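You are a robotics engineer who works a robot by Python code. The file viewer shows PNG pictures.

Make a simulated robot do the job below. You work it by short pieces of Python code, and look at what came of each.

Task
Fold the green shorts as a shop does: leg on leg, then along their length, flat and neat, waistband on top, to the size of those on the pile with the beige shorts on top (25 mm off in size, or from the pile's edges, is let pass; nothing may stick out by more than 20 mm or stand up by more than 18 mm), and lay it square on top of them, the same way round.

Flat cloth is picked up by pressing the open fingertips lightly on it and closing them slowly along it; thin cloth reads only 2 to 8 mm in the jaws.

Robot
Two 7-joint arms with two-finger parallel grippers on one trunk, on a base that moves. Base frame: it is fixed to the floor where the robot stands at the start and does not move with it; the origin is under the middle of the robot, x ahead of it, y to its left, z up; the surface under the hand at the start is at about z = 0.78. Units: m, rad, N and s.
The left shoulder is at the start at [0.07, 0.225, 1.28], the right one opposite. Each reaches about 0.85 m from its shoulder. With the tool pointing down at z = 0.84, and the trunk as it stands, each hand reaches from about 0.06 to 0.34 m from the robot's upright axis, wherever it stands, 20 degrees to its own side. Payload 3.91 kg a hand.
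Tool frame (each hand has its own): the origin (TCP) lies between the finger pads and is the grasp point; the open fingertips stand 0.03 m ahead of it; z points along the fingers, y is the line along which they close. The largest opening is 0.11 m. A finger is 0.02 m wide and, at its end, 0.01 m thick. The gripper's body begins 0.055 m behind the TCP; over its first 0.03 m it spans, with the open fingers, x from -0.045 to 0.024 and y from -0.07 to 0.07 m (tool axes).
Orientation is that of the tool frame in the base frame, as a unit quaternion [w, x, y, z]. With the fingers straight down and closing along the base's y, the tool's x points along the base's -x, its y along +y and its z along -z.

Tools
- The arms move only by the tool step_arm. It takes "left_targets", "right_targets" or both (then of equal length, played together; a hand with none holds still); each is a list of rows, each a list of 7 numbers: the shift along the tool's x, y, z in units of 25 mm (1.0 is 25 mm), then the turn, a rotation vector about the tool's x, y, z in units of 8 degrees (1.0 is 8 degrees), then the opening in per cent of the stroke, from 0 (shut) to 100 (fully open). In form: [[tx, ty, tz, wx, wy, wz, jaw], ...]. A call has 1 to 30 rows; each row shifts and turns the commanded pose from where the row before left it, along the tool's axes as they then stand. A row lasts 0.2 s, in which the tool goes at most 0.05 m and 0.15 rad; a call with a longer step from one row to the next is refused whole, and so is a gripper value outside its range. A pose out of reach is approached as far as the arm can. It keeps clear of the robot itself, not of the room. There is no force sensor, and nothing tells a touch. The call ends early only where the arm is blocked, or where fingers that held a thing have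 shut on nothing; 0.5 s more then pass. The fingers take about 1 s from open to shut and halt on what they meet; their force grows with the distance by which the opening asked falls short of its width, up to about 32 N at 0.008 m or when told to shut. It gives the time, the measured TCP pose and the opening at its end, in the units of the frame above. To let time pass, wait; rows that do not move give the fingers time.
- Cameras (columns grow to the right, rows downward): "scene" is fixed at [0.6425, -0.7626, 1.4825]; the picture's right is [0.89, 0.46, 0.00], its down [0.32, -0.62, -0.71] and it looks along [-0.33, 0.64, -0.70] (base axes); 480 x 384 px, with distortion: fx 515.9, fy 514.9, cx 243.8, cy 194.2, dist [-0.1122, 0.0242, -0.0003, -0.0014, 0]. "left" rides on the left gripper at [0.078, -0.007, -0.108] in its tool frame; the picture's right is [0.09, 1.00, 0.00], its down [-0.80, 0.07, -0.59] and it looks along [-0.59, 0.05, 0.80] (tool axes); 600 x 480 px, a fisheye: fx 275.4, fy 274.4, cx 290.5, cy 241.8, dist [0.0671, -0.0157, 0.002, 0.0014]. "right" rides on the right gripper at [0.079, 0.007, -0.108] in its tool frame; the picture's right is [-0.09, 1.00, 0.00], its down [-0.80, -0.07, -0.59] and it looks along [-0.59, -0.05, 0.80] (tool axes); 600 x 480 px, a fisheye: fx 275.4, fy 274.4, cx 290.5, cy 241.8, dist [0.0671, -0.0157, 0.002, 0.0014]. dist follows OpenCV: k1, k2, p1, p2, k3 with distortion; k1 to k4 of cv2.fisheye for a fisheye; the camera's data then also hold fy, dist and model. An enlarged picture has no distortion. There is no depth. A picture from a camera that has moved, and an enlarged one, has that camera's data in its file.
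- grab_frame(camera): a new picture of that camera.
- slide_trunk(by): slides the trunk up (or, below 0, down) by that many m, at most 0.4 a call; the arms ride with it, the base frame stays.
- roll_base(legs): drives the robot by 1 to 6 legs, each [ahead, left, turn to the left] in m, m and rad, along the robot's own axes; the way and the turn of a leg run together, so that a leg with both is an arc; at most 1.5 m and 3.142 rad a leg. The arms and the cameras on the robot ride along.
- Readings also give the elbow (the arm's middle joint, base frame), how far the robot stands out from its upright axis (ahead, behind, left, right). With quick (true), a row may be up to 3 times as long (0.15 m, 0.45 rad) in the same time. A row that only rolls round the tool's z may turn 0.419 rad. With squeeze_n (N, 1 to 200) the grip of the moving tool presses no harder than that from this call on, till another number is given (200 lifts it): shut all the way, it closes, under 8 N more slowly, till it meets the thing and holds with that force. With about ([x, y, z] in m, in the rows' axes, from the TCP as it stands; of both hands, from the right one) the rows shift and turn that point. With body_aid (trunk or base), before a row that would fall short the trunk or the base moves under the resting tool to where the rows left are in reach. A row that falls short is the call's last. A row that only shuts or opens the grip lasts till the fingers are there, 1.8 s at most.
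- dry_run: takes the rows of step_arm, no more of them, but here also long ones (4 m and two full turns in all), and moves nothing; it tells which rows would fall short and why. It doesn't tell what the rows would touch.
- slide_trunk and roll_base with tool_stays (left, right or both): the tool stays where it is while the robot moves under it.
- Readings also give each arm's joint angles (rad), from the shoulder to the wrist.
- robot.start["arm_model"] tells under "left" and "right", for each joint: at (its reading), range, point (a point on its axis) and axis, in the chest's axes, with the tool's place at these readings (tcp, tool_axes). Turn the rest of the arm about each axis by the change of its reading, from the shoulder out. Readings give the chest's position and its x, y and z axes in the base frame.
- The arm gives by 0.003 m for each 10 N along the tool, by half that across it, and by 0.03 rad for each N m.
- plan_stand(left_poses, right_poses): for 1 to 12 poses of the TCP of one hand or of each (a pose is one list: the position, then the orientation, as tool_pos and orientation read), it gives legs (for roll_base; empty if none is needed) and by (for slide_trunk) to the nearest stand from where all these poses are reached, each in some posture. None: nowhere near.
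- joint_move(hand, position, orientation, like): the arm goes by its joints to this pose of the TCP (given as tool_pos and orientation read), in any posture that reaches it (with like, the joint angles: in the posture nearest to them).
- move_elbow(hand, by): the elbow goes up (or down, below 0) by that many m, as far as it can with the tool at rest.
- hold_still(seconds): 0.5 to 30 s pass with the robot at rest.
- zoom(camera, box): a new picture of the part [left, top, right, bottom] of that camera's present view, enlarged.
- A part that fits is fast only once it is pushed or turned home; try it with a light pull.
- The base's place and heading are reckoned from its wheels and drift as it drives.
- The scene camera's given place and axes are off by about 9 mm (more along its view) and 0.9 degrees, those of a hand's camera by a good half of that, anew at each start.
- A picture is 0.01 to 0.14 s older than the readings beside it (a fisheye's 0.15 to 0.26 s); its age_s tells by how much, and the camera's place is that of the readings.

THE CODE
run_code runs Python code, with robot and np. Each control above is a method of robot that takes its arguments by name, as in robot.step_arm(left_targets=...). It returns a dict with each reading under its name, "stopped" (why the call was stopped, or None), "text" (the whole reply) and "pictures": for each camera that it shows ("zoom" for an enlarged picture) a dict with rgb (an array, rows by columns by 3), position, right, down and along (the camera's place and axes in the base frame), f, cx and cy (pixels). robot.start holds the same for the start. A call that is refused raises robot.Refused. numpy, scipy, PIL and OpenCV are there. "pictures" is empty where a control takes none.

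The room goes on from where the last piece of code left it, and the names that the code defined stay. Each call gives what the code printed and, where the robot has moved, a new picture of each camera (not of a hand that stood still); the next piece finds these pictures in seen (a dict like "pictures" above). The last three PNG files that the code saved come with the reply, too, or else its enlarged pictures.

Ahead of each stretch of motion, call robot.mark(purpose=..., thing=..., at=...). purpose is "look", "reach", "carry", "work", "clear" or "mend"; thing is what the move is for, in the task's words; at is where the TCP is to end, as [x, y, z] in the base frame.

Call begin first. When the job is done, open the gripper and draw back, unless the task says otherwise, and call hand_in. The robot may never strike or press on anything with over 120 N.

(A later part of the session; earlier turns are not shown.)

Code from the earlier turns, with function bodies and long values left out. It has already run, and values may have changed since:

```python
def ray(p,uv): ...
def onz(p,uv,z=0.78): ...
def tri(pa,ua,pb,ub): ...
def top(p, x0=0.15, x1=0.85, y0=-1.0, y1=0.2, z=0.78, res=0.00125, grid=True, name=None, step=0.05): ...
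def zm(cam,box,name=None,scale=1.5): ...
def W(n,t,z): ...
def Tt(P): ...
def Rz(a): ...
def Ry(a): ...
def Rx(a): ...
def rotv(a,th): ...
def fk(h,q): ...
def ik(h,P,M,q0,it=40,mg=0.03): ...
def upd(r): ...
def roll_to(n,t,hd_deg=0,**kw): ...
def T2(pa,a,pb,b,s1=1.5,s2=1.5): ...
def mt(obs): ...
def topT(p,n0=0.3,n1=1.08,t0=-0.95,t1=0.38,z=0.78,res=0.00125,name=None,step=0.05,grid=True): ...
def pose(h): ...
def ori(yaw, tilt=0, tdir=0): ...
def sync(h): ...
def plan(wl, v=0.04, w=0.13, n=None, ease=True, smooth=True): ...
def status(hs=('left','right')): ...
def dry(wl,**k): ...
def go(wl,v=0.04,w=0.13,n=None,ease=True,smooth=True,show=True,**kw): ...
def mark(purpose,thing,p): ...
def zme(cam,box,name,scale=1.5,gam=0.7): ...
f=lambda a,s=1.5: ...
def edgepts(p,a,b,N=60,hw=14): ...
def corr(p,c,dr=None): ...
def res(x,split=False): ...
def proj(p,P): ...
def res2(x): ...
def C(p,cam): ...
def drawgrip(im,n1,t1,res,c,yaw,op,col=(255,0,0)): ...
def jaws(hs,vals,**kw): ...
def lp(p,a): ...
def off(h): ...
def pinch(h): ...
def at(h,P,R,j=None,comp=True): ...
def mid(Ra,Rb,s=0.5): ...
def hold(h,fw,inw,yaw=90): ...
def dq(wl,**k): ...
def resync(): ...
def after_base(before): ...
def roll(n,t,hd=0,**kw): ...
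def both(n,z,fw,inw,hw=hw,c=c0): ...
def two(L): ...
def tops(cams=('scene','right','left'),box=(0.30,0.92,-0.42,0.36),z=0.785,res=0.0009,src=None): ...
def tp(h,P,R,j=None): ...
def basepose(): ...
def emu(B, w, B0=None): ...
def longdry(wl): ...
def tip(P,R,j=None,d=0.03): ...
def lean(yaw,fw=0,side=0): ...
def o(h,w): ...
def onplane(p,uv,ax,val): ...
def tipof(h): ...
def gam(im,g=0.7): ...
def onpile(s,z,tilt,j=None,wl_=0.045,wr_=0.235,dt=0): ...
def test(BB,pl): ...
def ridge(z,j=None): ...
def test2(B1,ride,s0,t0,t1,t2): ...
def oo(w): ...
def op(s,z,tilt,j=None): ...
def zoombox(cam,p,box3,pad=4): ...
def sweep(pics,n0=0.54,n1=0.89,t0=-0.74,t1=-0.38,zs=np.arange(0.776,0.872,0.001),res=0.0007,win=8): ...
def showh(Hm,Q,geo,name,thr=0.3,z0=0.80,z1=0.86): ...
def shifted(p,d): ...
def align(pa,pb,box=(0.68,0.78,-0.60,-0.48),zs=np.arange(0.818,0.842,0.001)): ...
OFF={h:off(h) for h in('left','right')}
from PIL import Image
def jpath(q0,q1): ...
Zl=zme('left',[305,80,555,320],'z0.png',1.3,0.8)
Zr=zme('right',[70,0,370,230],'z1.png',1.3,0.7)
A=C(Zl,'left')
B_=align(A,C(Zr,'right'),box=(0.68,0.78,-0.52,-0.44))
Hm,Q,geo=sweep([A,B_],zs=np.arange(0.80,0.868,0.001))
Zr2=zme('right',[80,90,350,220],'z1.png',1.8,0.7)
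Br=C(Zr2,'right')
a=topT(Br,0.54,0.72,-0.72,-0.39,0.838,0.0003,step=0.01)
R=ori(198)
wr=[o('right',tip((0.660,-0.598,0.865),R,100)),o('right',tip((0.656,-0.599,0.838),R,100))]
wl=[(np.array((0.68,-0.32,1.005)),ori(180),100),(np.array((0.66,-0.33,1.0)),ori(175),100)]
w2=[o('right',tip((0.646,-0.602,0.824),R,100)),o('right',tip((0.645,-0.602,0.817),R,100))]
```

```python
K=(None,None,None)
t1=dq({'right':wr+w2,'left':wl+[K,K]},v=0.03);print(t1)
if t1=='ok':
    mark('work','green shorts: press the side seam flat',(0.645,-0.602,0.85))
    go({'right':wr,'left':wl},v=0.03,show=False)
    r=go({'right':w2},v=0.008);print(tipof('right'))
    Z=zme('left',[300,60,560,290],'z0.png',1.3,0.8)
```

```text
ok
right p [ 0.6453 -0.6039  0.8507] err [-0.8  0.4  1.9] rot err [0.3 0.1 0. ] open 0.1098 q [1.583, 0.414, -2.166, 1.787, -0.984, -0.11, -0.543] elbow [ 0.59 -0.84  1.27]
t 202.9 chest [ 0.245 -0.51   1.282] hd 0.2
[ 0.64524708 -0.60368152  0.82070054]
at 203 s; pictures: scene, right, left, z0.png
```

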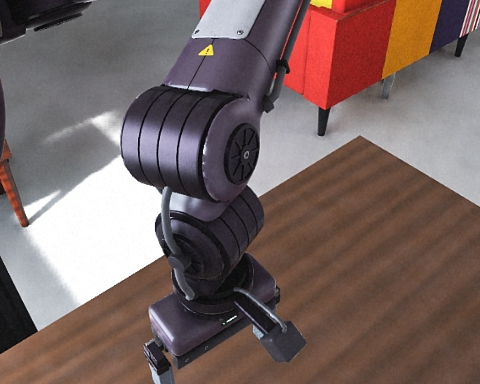

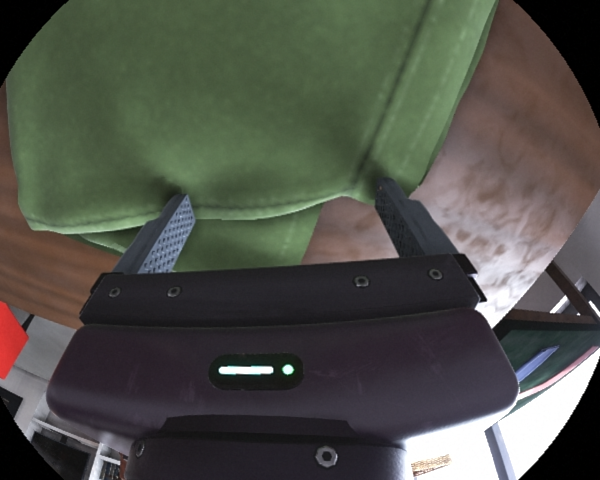

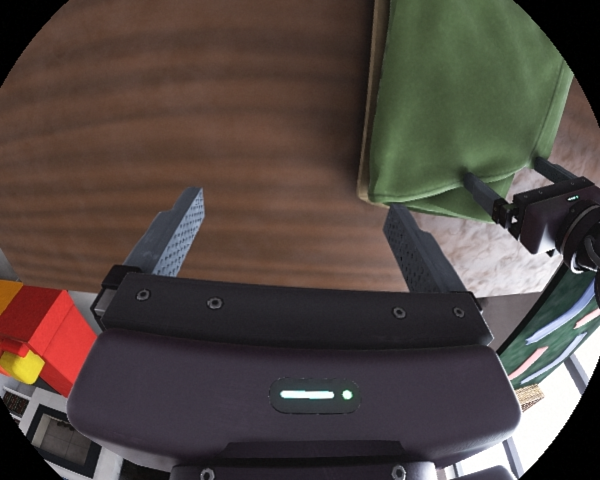

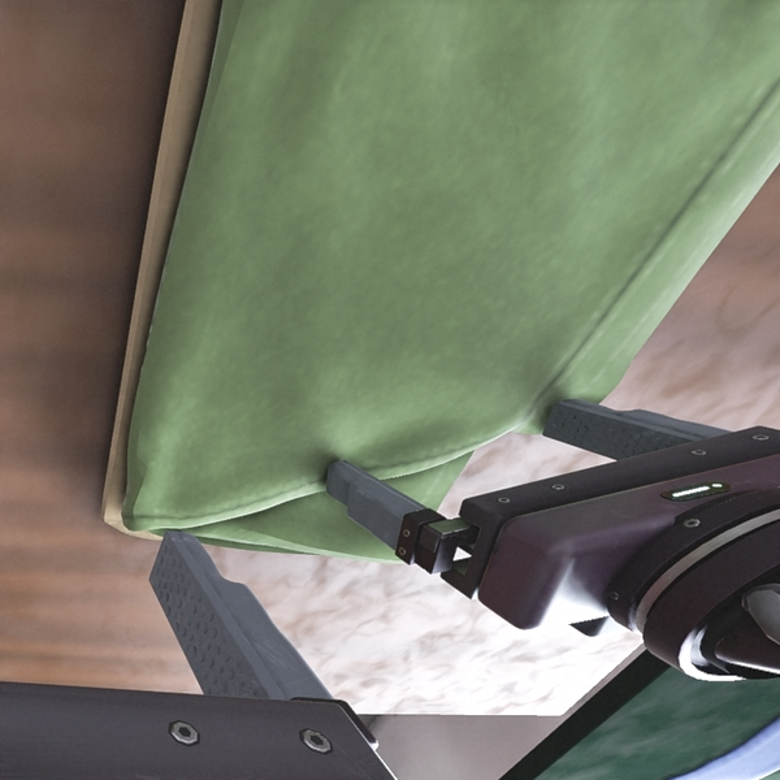

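```python
R=ori(198)
w=[o('right',tip((0.645,-0.602,0.852),R,100)),o('right',tip((0.634,-0.535,0.872),R,100))]
t1=dq({'right':w},v=0.025);print(t1)
if t1=='ok':
    mark('work','green shorts: press the side seam flat',(0.634,-0.535,0.9))
    r=go({'right':w},v=0.025);print(tipof('right'))
    Zl=zme('left',[340,20,580,240],'z0.png',1.3,0.8)
    Zr=zme('right',[60,0,460,270],'z1.png',1.3,0.7)
    A=C(Zl,'left');B_=align(A,C(Zr,'right'),box=(0.65,0.72,-0.58,-0.46))
    Hm,Q,geo=sweep([A,B_],zs=np.arange(0.80,0.868,0.001));showh(Hm,Q,geo,'a.png',0.25)
```

```text
ok
right p [ 0.6348 -0.5374  0.9046] err [-0.3 -0.1  0.8] rot err [0.1 0.1 0. ] open 0.1101 q [1.641, 0.267, -2.028, 1.808, -1.126, -0.035, -0.363] elbow [ 0.61 -0.8   1.29]
t 204.6 chest [ 0.245 -0.51   1.282] hd 0.2
[ 0.63471327 -0.53731694  0.87460012]
offset -0.0029 [0.15 0.14 0.16 0.28 0.47 0.56 0.49 0.32 0.2  0.16 0.17 0.17 0.18 0.19 0.18 0.19 0.19]
at 205 s; pictures: scene, right, z0.png, z1.png, a.png
```

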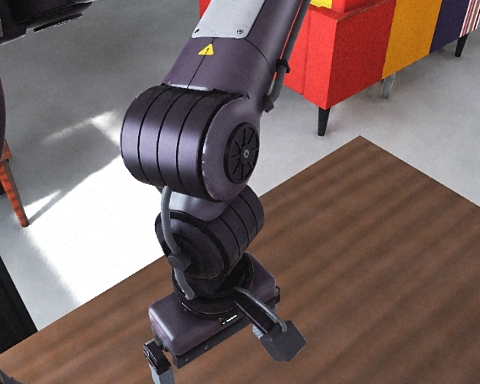

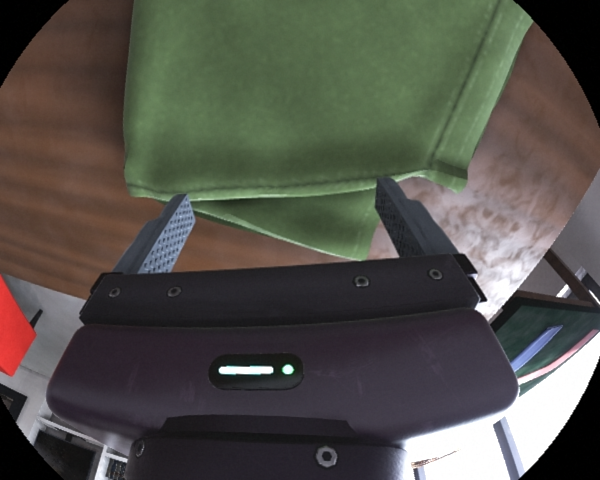

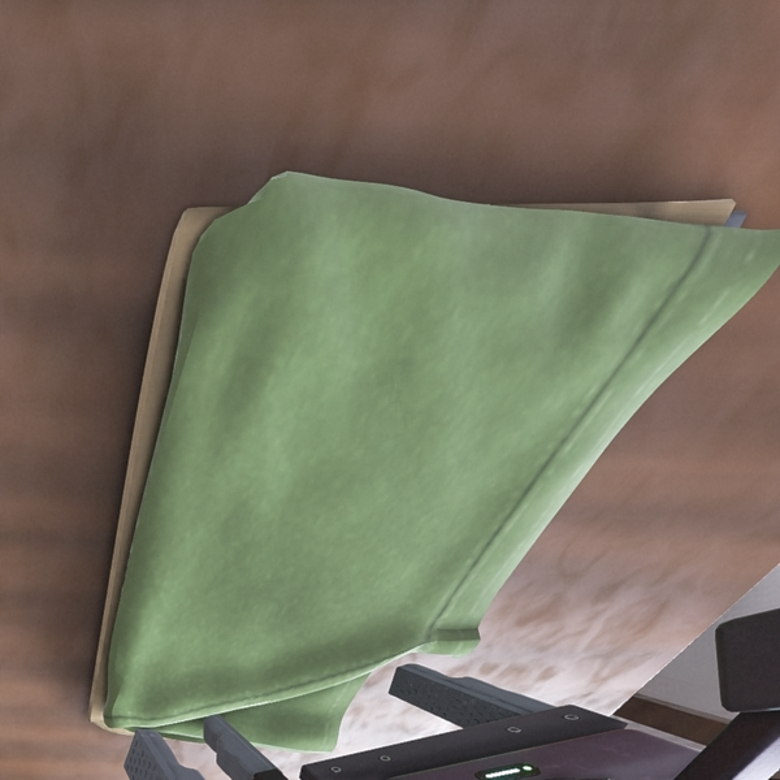

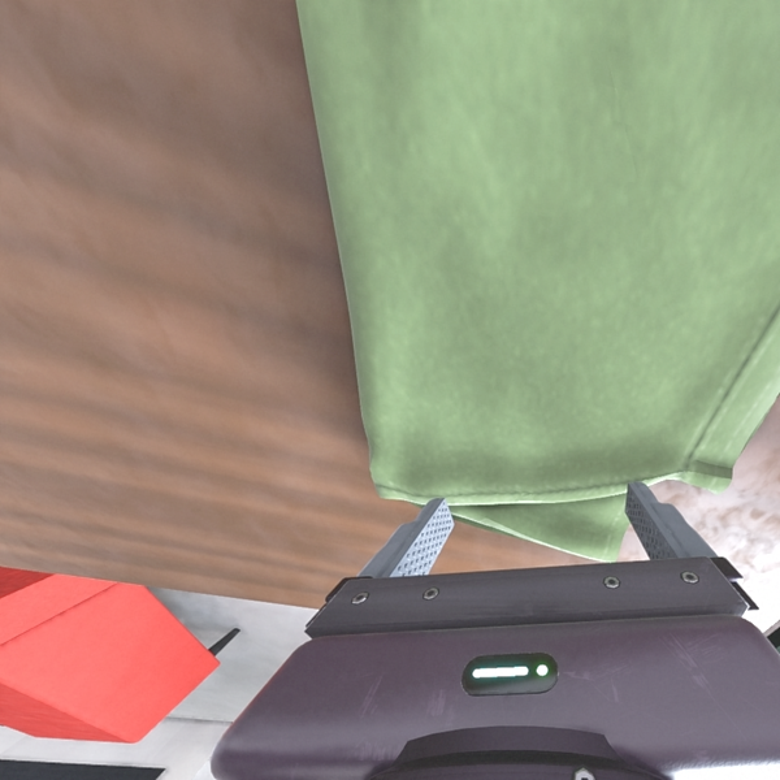

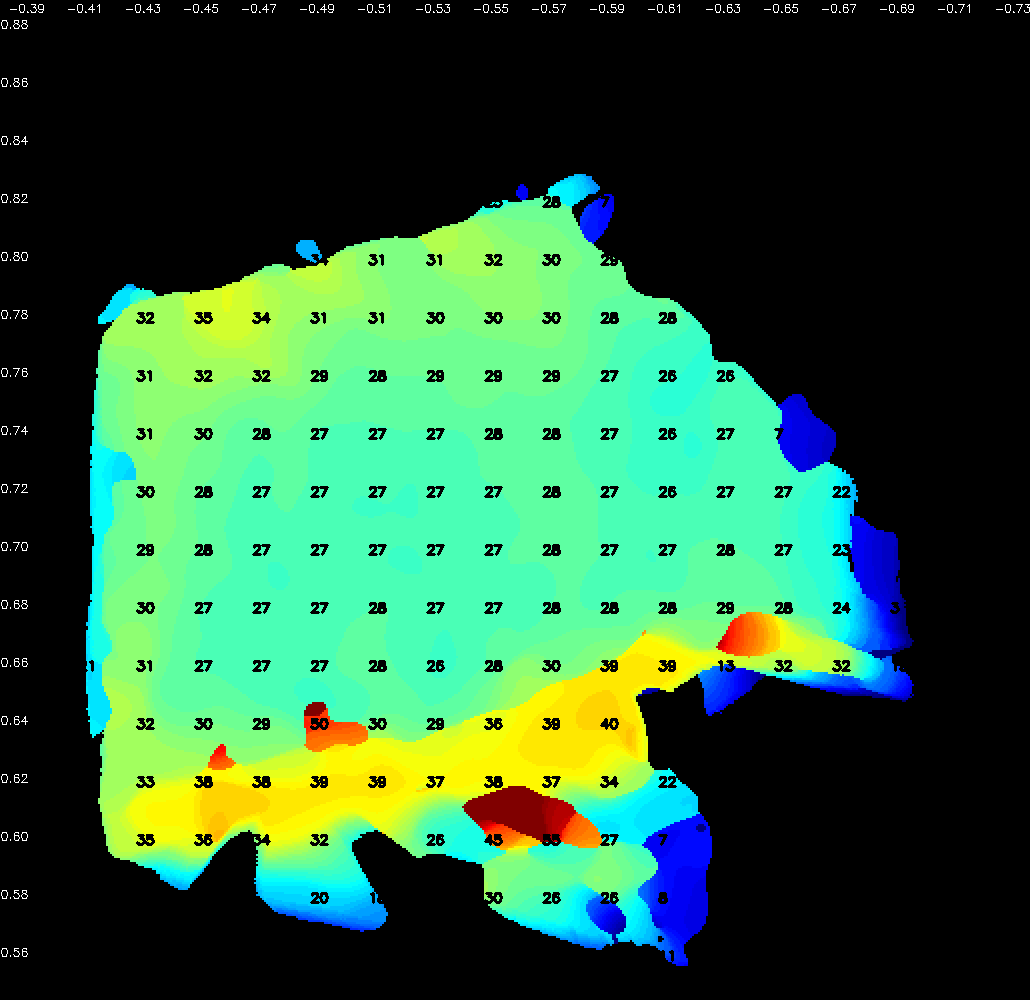

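```python
OFF['right']=off('right');print(OFF)
R=ori(198)
w=[o('right',tip((0.632,-0.535,0.838),R,100)),o('right',tip((0.622,-0.538,0.825),R,100)),o('right',tip((0.621,-0.538,0.817),R,100))]
t1=dq({'right':w},v=0.012);print(t1)
if t1=='ok':
    mark('work','green shorts: press the side seam flat',(0.621,-0.538,0.85))
    r=go({'right':w},v=0.012);print(tipof('right'))
    Zl=zme('left',[340,100,540,260],'z0.png',1.3,0.8)
```

```text
{'left': array([0.00020223, 0.00346911, 0.00252042]), 'right': array([-0.00029183, -0.00011078,  0.00076177])}
ok
right p [ 0.6214 -0.5367  0.8508] err [0.1 1.2 4.6] rot err [ 0.1 -0.2  0. ] open 0.1101 q [1.543, 0.225, -2.11, 1.749, -1.033, -0.124, -0.382] elbow [ 0.61 -0.78  1.26]
t 206.3 chest [ 0.244 -0.509  1.282] hd 0.2
[ 0.6215349  -0.53668969  0.82080024]
at 206 s; pictures: scene, right, z0.png
```

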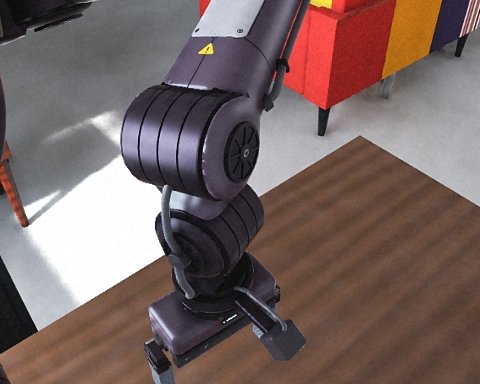

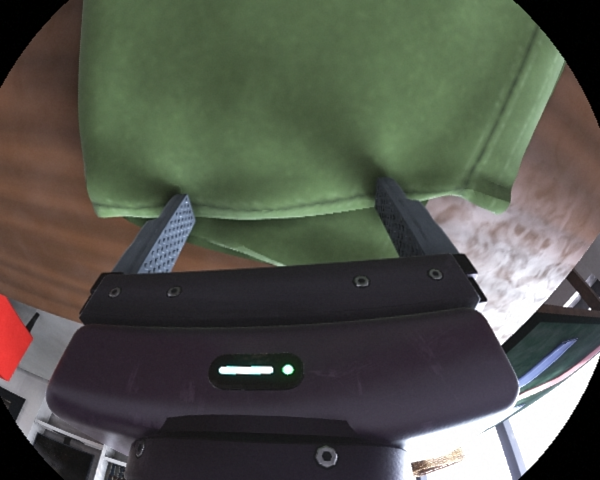

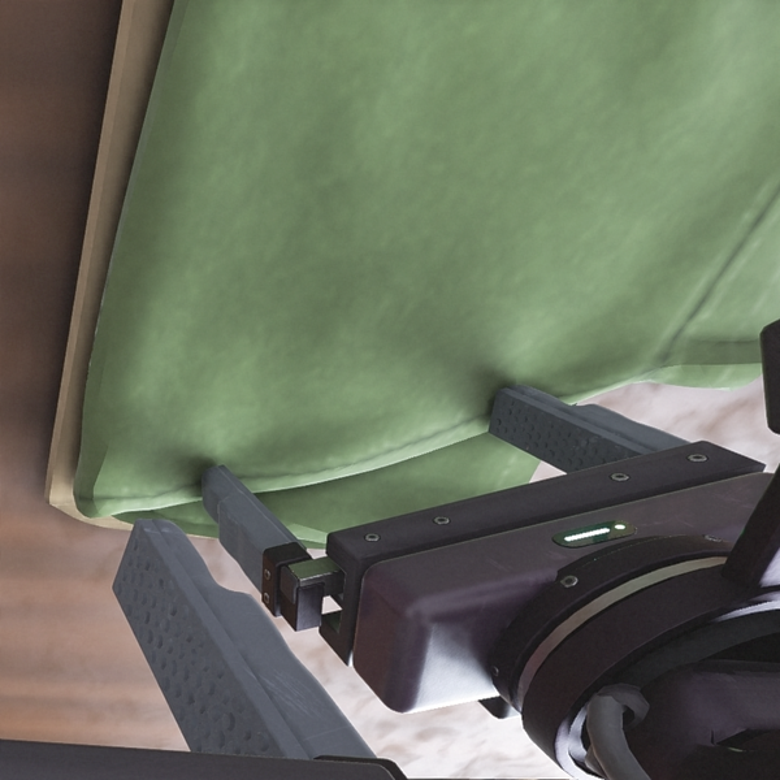

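```python
w=[o('right',tip((0.622,-0.538,0.856),R,100)),(np.array((0.67,-0.59,0.97)),ori(192),100),(np.array((0.745,-0.66,1.03)),ori(183),100)]
t1=dq({'right':w},v=0.04);print(t1)
if t1=='ok':
    mark('clear','green shorts',(0.745,-0.66,1.03))
    r=go({'right':w},v=0.04);print(tipof('right'))
    Zl=zme('left',[345,0,585,235],'z0.png',1.3,0.8)
    Zr=zme('right',[80,20,360,280],'z1.png',1.3,0.7)
    A=C(Zl,'left');B_=align(A,C(Zr,'right'),box=(0.68,0.78,-0.60,-0.48))
    Hm,Q,geo=sweep([A,B_],zs=np.arange(0.80,0.868,0.001));showh(Hm,Q,geo,'a.png',0.25)
```

```text
ok
right p [ 0.7456 -0.6605  1.0311] err [ 0.6 -0.5  1.1] rot err [-0.   0.2  0.2] open 0.1101 q [1.972, 0.541, -2.075, 1.688, -1.243, 0.305, -0.511] elbow [ 0.56 -0.87  1.38]
t 208.4 chest [ 0.245 -0.51   1.281] hd 0.2
[ 0.74549066 -0.66053228  1.00110024]
offset -0.0049 [0.18 0.26 0.42 0.51 0.45 0.3  0.18 0.16 0.16 0.16 0.16 0.15 0.16 0.16 0.16 0.15 0.15]
at 208 s; pictures: scene, right, z0.png, z1.png, a.png
```

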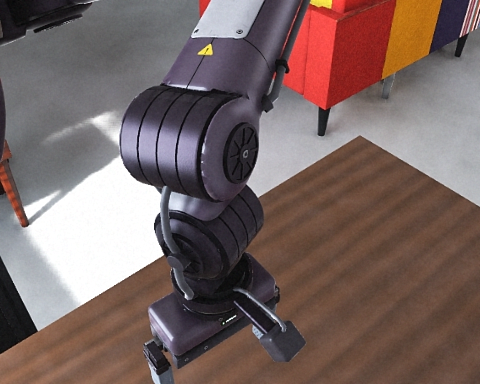

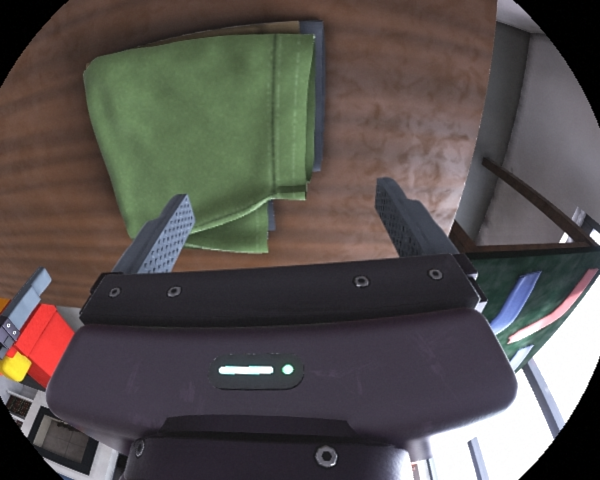

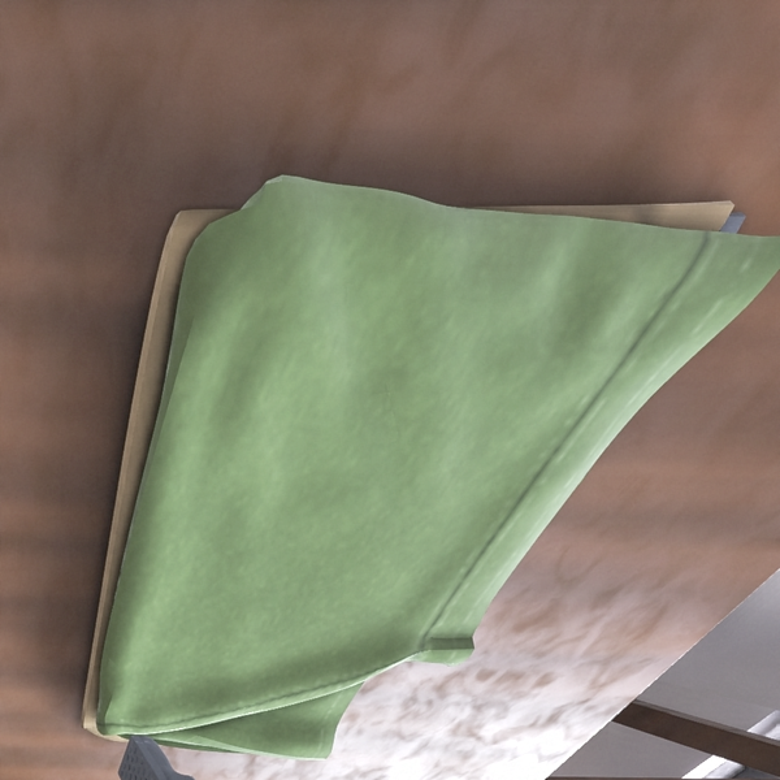

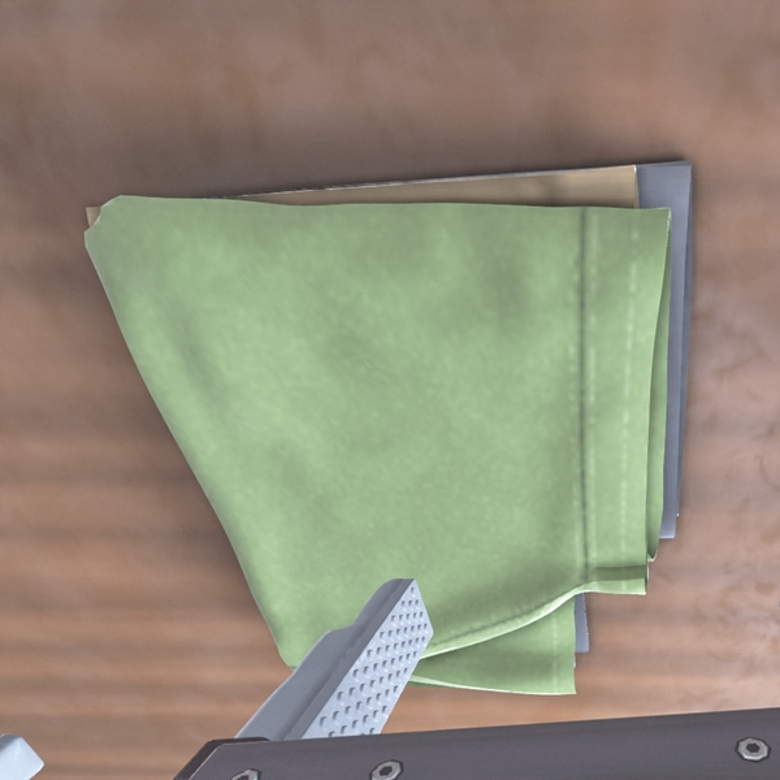

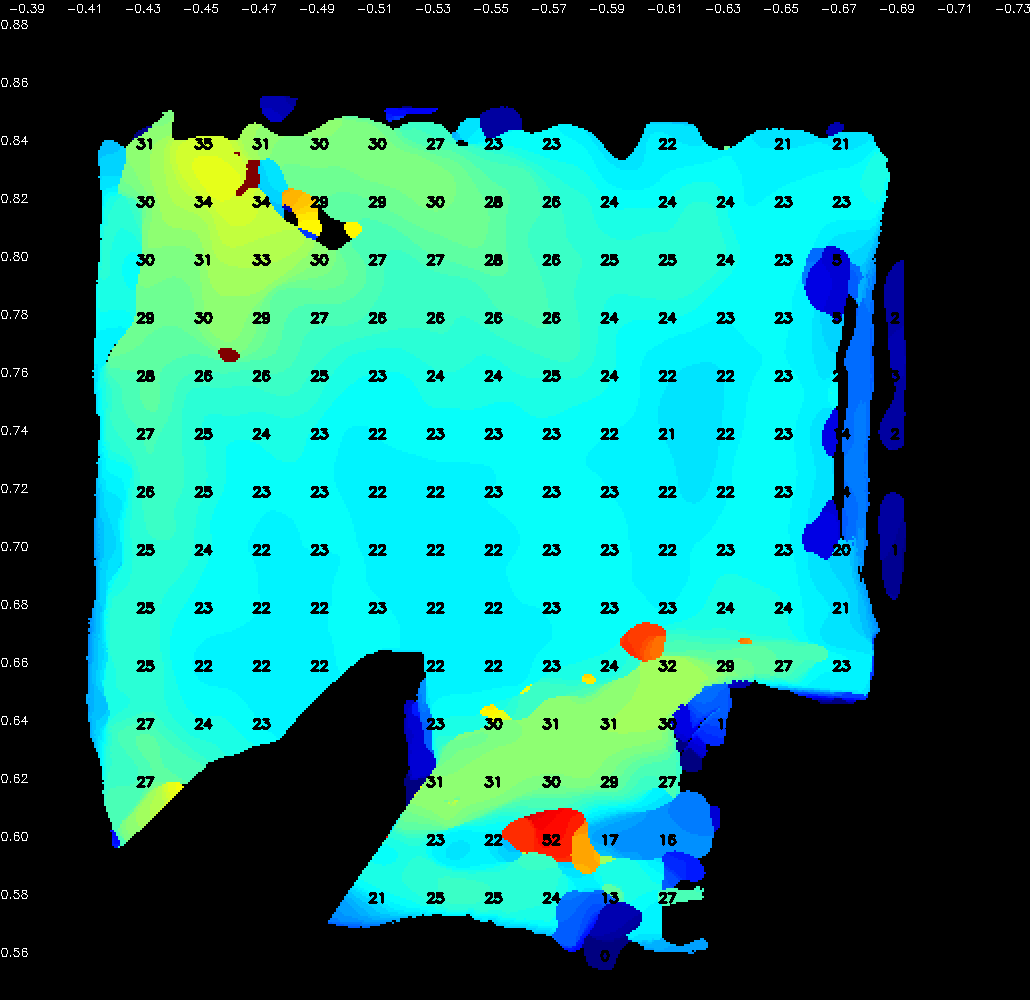

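```python
def T3(a,b,s=1.3): return mt([(A,f(a,s)),(B_,f(b,s))])
for nm,a,b in [('ear',(283,176),(120,197)),('beige FR',(735,201),(636,165)),('blue FR',(746,215),(692,161)),('beige FL',(180,211),(86,207)),('hem',(328,759),(577,694)),('waist near',(473,656),(646,595)),('notch',(243,207),(100,219))]:
    print(nm,T3(a,b))
a=topT(A,0.53,0.89,-0.73,-0.38,0.822,0.0006,step=0.02);b=topT(B_,0.53,0.89,-0.73,-0.38,0.822,0.0006,step=0.02)
Image.fromarray((255*(np.hstack([a,b])/255.)**0.75).astype(np.uint8)).save('a.png')
```

```text
ear (array([ 0.8547, -0.4452,  0.8265]), [[0.1, -0.3], [0.0, 0.0]])
beige FR (array([ 0.8635, -0.6786,  0.7978]), [[1.7, -2.7], [0.3, 1.9]])
blue FR (array([ 0.8662, -0.7073,  0.782 ]), [[2.4, -3.5], [0.3, 2.7]])
beige FL (array([ 0.8543, -0.4106,  0.8036]), [[0.1, -0.5], [0.2, 0.2]])
hem (array([ 0.5628, -0.6313,  0.8262]), [[0.0, -0.1], [0.0, 0.1]])
waist near (array([ 0.6548, -0.6834,  0.8323]), [[-0.1, 3.0], [-0.6, -3.2]])
notch (array([ 0.8474, -0.4315,  0.8261]), [[0.2, -1.0], [0.4, 0.5]])
at 208 s; pictures: a.png
```

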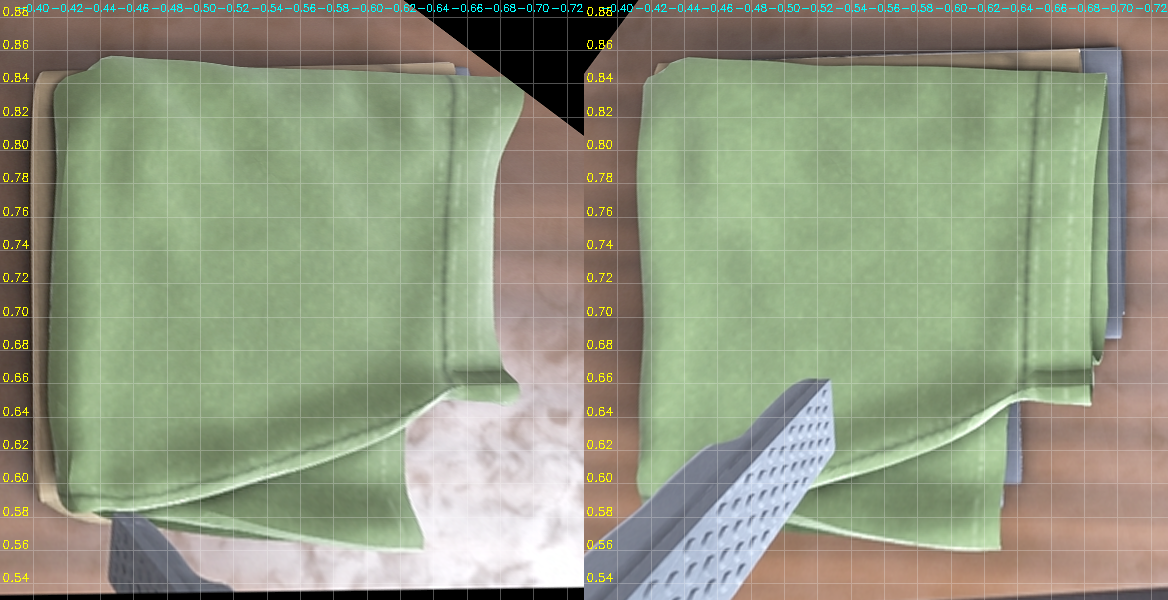

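```python
OFF['left']=off('left');print(OFF)
R=ori(270)
w=[(np.array((0.76,-0.41,0.96)),ori(235),55),o('left',tip((0.815,-0.46,0.86),R,25))]
w2=[o('left',tip((0.815,-0.46,0.828),R,25)),o('left',tip((0.815,-0.46,0.8185),R,25))]
t1=dq({'left':w+w2},v=0.035,w=0.14);print(t1)
if t1=='ok':
    mark('work','green shorts: press the bulge at the folded corner flat',(0.815,-0.46,0.85))
    go({'left':w},v=0.035,w=0.14);OFF['left']=off('left')
    w2=[o('left',tip((0.815,-0.46,0.828),R,25)),o('left',tip((0.815,-0.46,0.818),R,25))]
    r=go({'left':w2},v=0.012);print(tipof('left'))
    Zr=zme('right',[60,20,260,220],'z1.png',1.3,0.7)
```

```text
{'left': array([-0.00096118,  0.0030487 ,  0.0021    ]), 'right': array([-0.00029183, -0.00011078,  0.00076177])}
ok
left p [ 0.8159 -0.4596  0.8903] err [-0.1  3.4  2.4] rot err [-0.   0.2  0.3] open 0.0273 q [1.513, 0.072, -1.983, 0.949, -1.192, 0.188, 0.927] elbow [ 0.61 -0.28  1.26]
t 212.1 chest [ 0.246 -0.511  1.281] hd 0.2
left p [ 0.8151 -0.4603  0.8513] err [0.  3.2 5.7] rot err [0.  0.  0.3] open 0.0273 q [1.431, 0.024, -2.014, 0.843, -1.136, 0.18, 0.892] elbow [ 0.6  -0.29  1.23]
t 213.5 chest [ 0.244 -0.511  1.281] hd 0.2
[ 0.81507516 -0.46027279  0.8213    ]
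at 213 s; pictures: scene, left, z1.png
```

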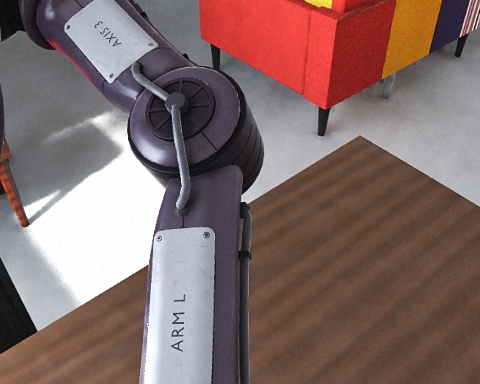

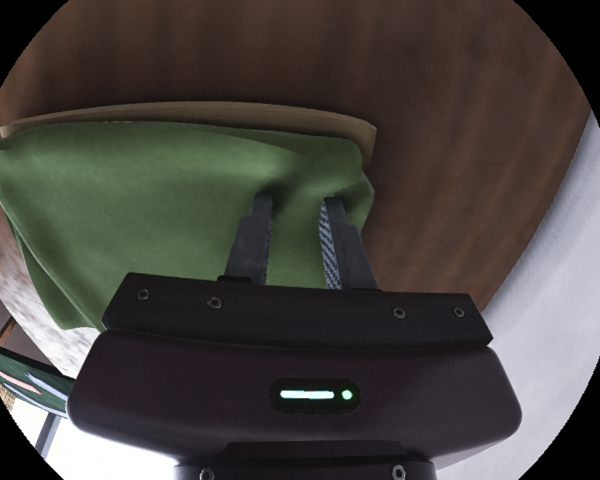

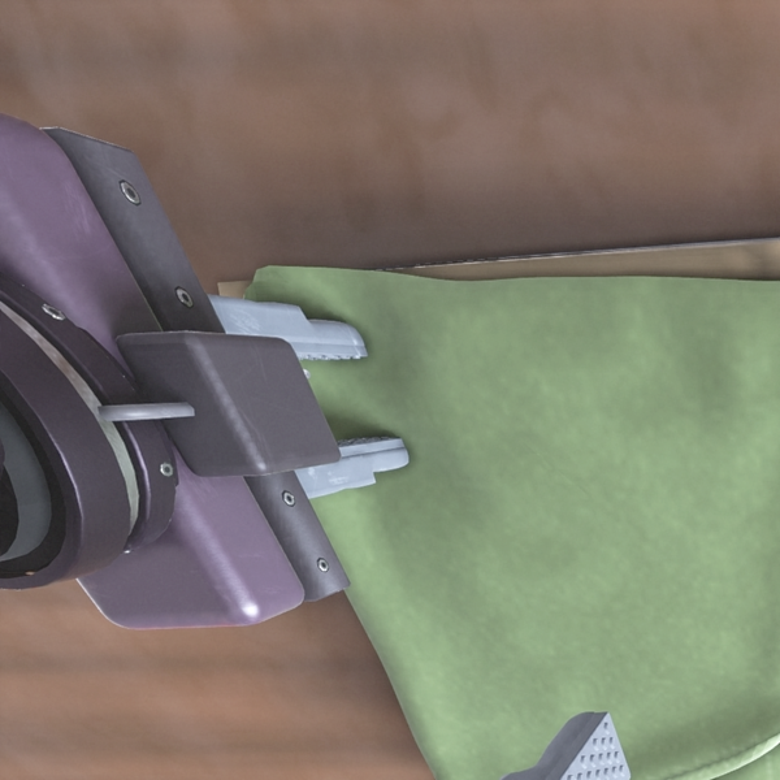

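```python
RP=ori(270,12,270)
w=[o('left',tip((0.815,-0.459,0.858),R,25)),o('left',tip((0.76,-0.41,0.885),ori(270,6,270),65)),o('left',tip((0.715,-0.378,0.87),RP,100))]
w2=[o('left',tip((0.715,-0.378,0.798),RP,100)),o('left',tip((0.715,-0.425,0.798),RP,100))]
t1=dq({'left':w+w2},v=0.025);print(t1)
if t1=='ok':
    mark('mend','beige shorts: square them on the pile again',(0.715,-0.372,0.90))
    r=go({'left':w},v=0.025);print(tipof('left'))
    Zl=zme('left',[110,60,500,300],'z0.png',1.5,0.7)
    Zr=zme('right',[80,20,360,280],'z1.png',1.3,0.7)
    A=C(Zl,'left');B_=align(A,C(Zr,'right'),box=(0.76,0.84,-0.50,-0.43))
    Hm,Q,geo=sweep([A,B_],zs=np.arange(0.80,0.868,0.001));showh(Hm,Q,geo,'a.png',0.25)
```

```text
ok
left p [ 0.7141 -0.372   0.899 ] err [-1.   3.2  2.1] rot err [-0.   0.3  0.4] open 0.1095 q [1.532, 0.7, -1.925, 1.691, -1.023, 0.044, 0.981] elbow [ 0.55 -0.1   1.27]
t 215.8 chest [ 0.246 -0.51   1.282] hd 0.2
[ 0.71395231 -0.37820567  0.869659  ]
offset -0.0018 [0.24 0.24 0.23 0.23 0.24 0.25 0.26 0.26 0.24 0.23 0.22 0.21 0.21 0.21 0.21 0.21 0.21]
at 216 s; pictures: scene, left, z0.png, z1.png, a.png
```

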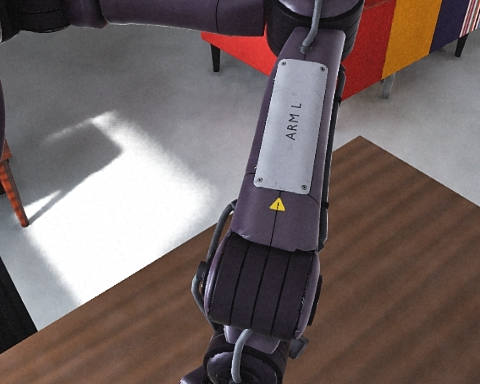

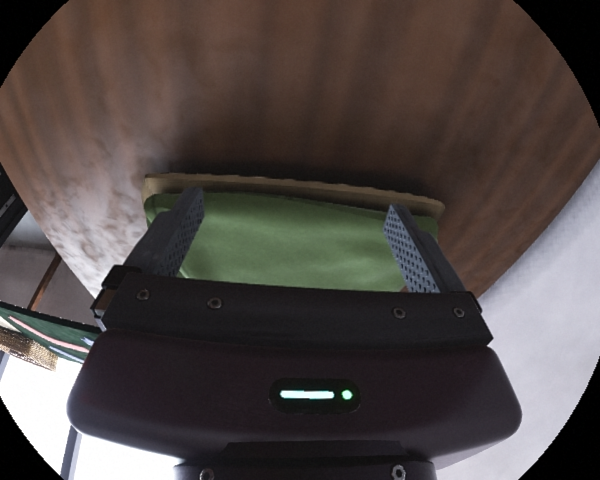

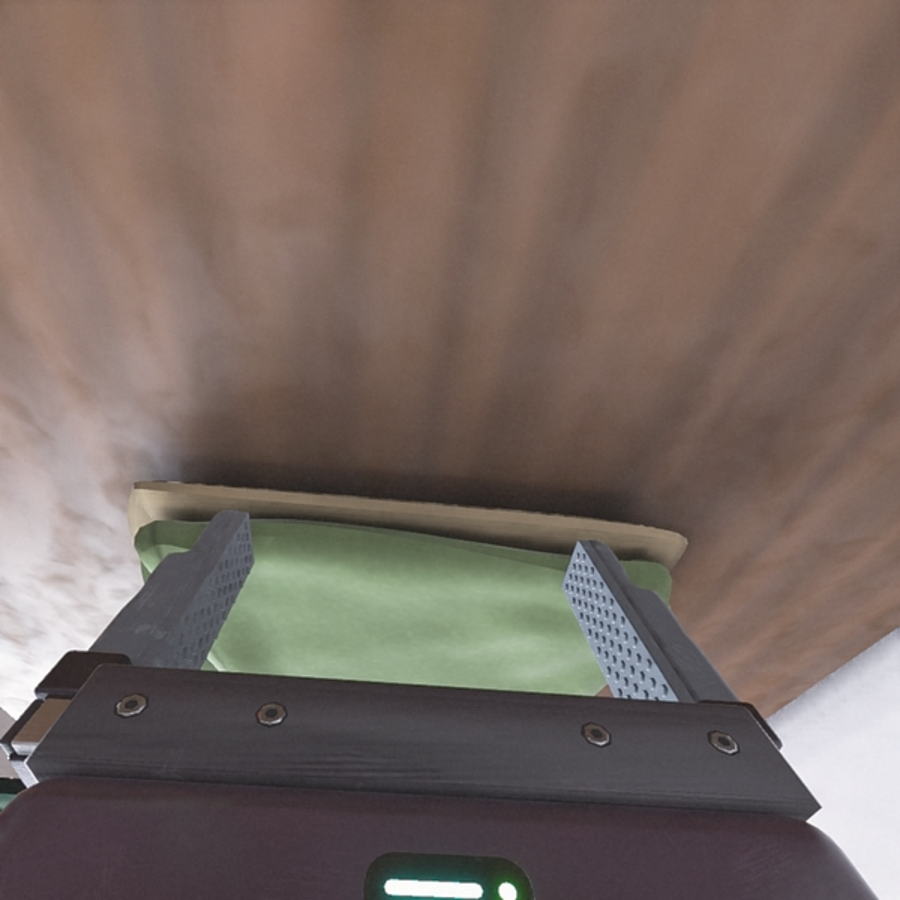

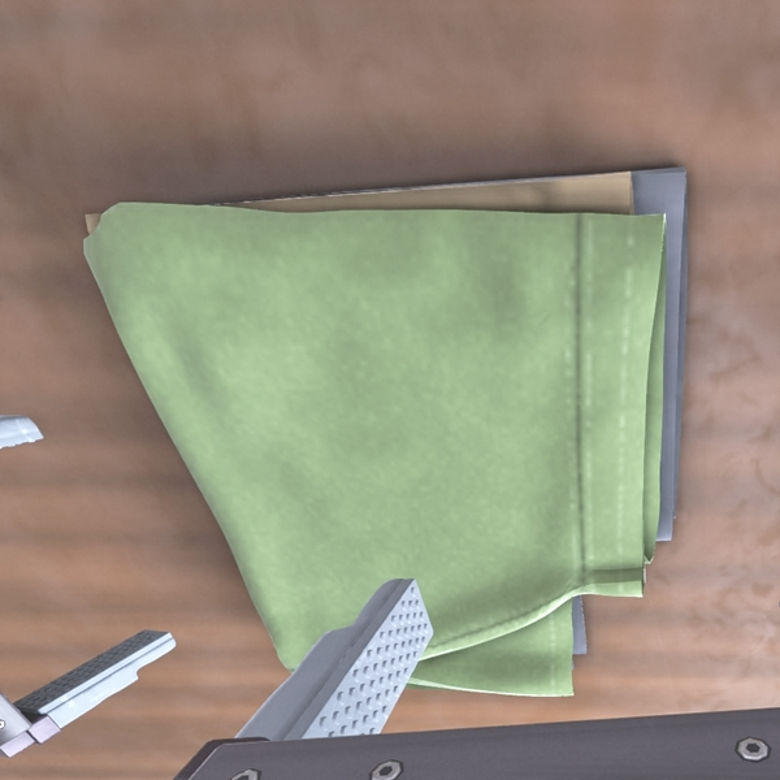

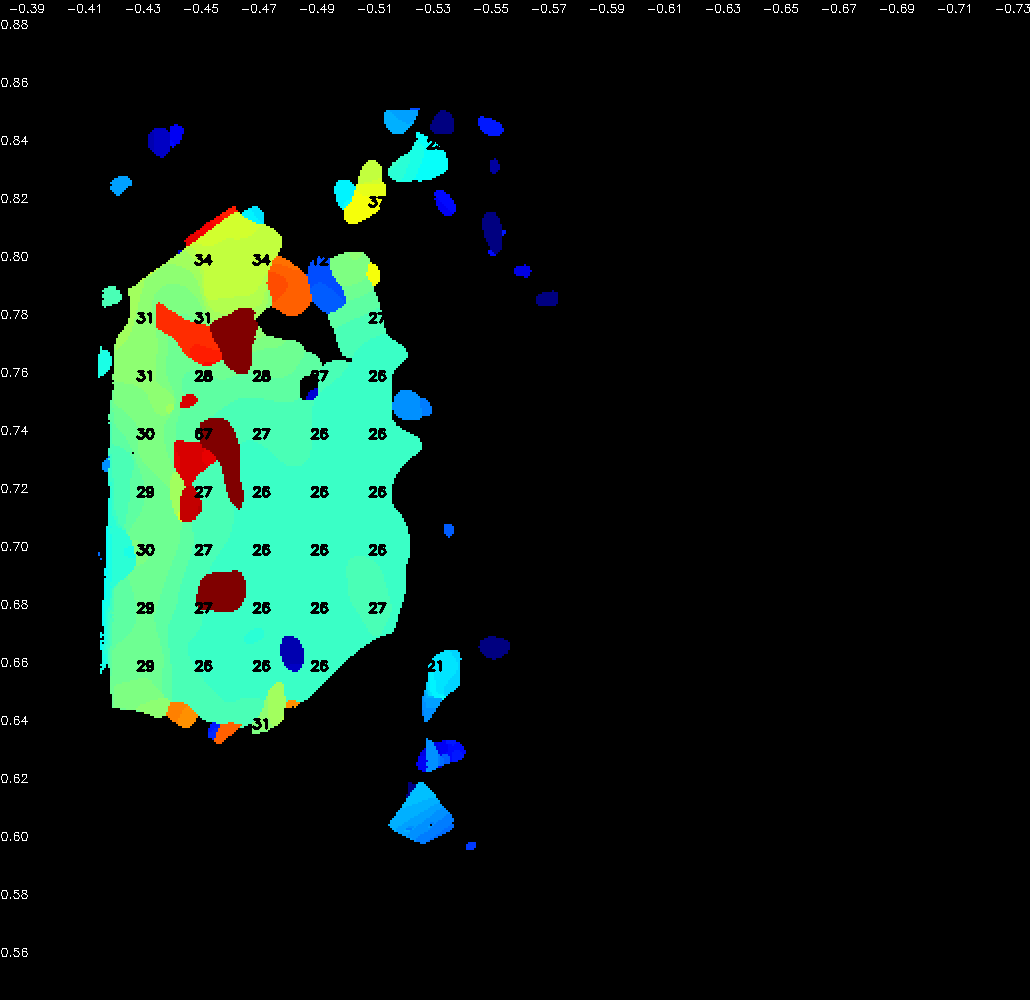

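```python
for uv in[(131,490),(250,491),(410,501),(580,520),(686,540)]:
    print([Tt(onz(A,f(uv,1.5),z)).reshape(-1).round(4) for z in(0.797,0.803)])
OFF['left']=off('left')
w=[o('left',tip((0.715,-0.382,0.82),RP,100)),o('left',tip((0.715,-0.386,0.798),RP,100))]
mark('mend','beige shorts: square them on the pile again',(0.715,-0.38,0.828))
r=go({'left':w},v=0.02);print(tipof('left'))
Zl=zme('left',[110,90,500,290],'z0.png',1.5,0.6)
```

```text
[array([ 0.575 , -0.4195,  0.797 ]), array([ 0.579 , -0.4149,  0.803 ])]
[array([ 0.6346, -0.4132,  0.797 ]), array([ 0.6367, -0.4087,  0.803 ])]
[array([ 0.7138, -0.4099,  0.797 ]), array([ 0.7135, -0.4056,  0.803 ])]
[array([ 0.8012, -0.4115,  0.797 ]), array([ 0.7982, -0.4071,  0.803 ])]
[array([ 0.8609, -0.4177,  0.797 ]), array([ 0.856 , -0.4131,  0.803 ])]
left p [ 0.7154 -0.38    0.8276] err [-0.6  3.   2.3] rot err [-0.   0.3  0.4] open 0.1095 q [1.384, 0.609, -1.957, 1.534, -0.904, -0.007, 0.908] elbow [ 0.56 -0.13  1.23]
t 218.0 chest [ 0.245 -0.51   1.282] hd 0.2
[ 0.71531669 -0.38626969  0.798259  ]
at 218 s; pictures: scene, left, z0.png
```

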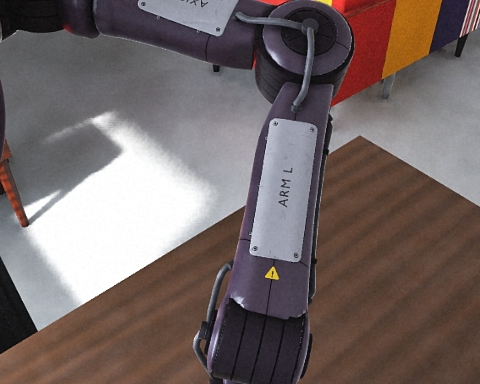

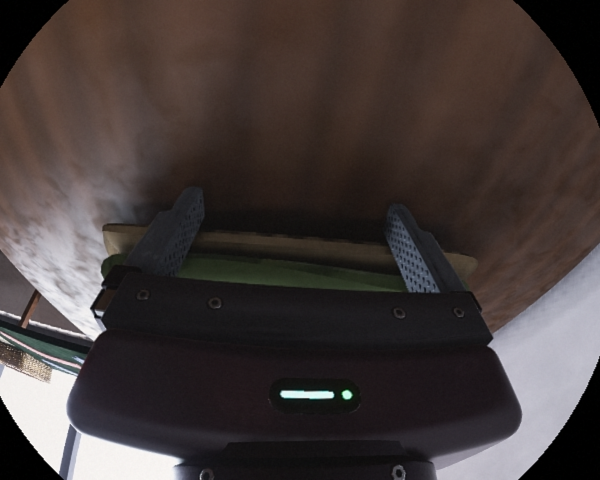

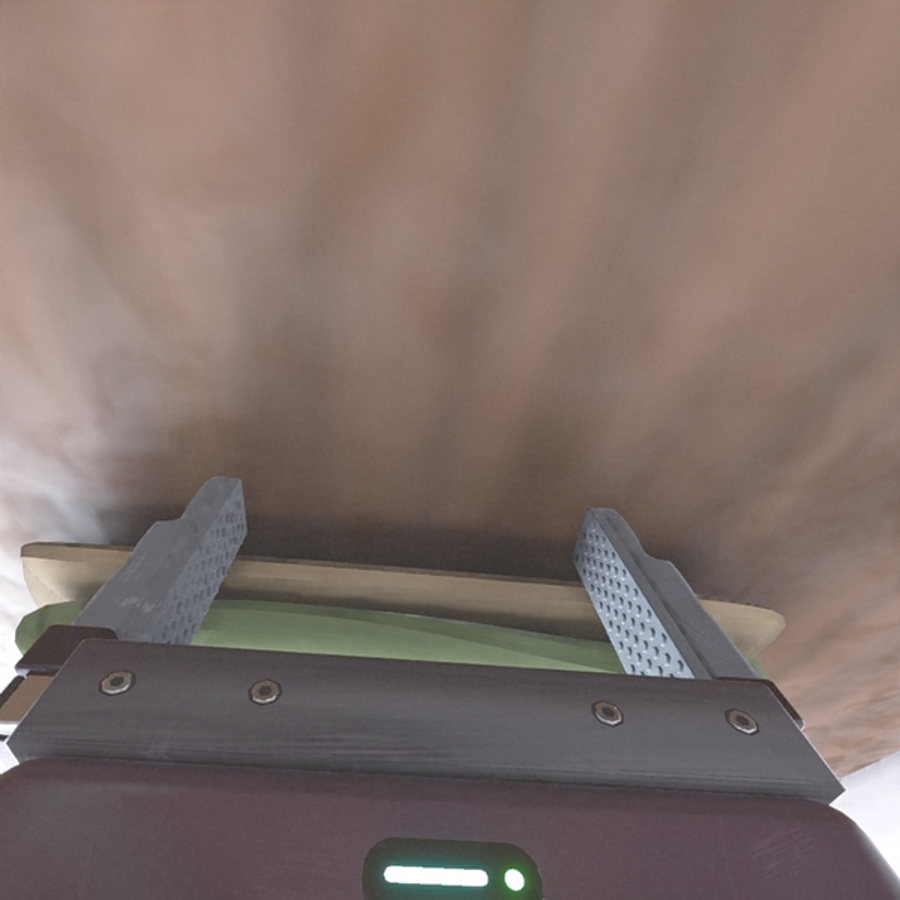

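```python
mark('mend','beige shorts: square them on the pile again',(0.715,-0.411,0.828))
r=go({'left':[o('left',tip((0.715,-0.417,0.798),RP,100))]},v=0.005);print(tipof('left'),off('left')-OFF['left'])
Zl=zme('left',[110,90,500,290],'z0.png',1.5,0.6)
Zr=zme('right',[80,20,360,280],'z1.png',1.3,0.7)
```

```text
left p [ 0.7157 -0.4092  0.8274] err [-0.3  4.8  2.1] rot err [0.2 0.4 0.3] open 0.1095 q [1.388, 0.531, -1.96, 1.511, -0.909, -0.014, 0.969] elbow [ 0.57 -0.15  1.23]
t 219.9 chest [ 0.246 -0.51   1.281] hd 0.2
[ 0.71550142 -0.41531121  0.79803534] [0.00068433 0.00159009 0.00005557]
at 220 s; pictures: scene, left, z0.png, z1.png
```

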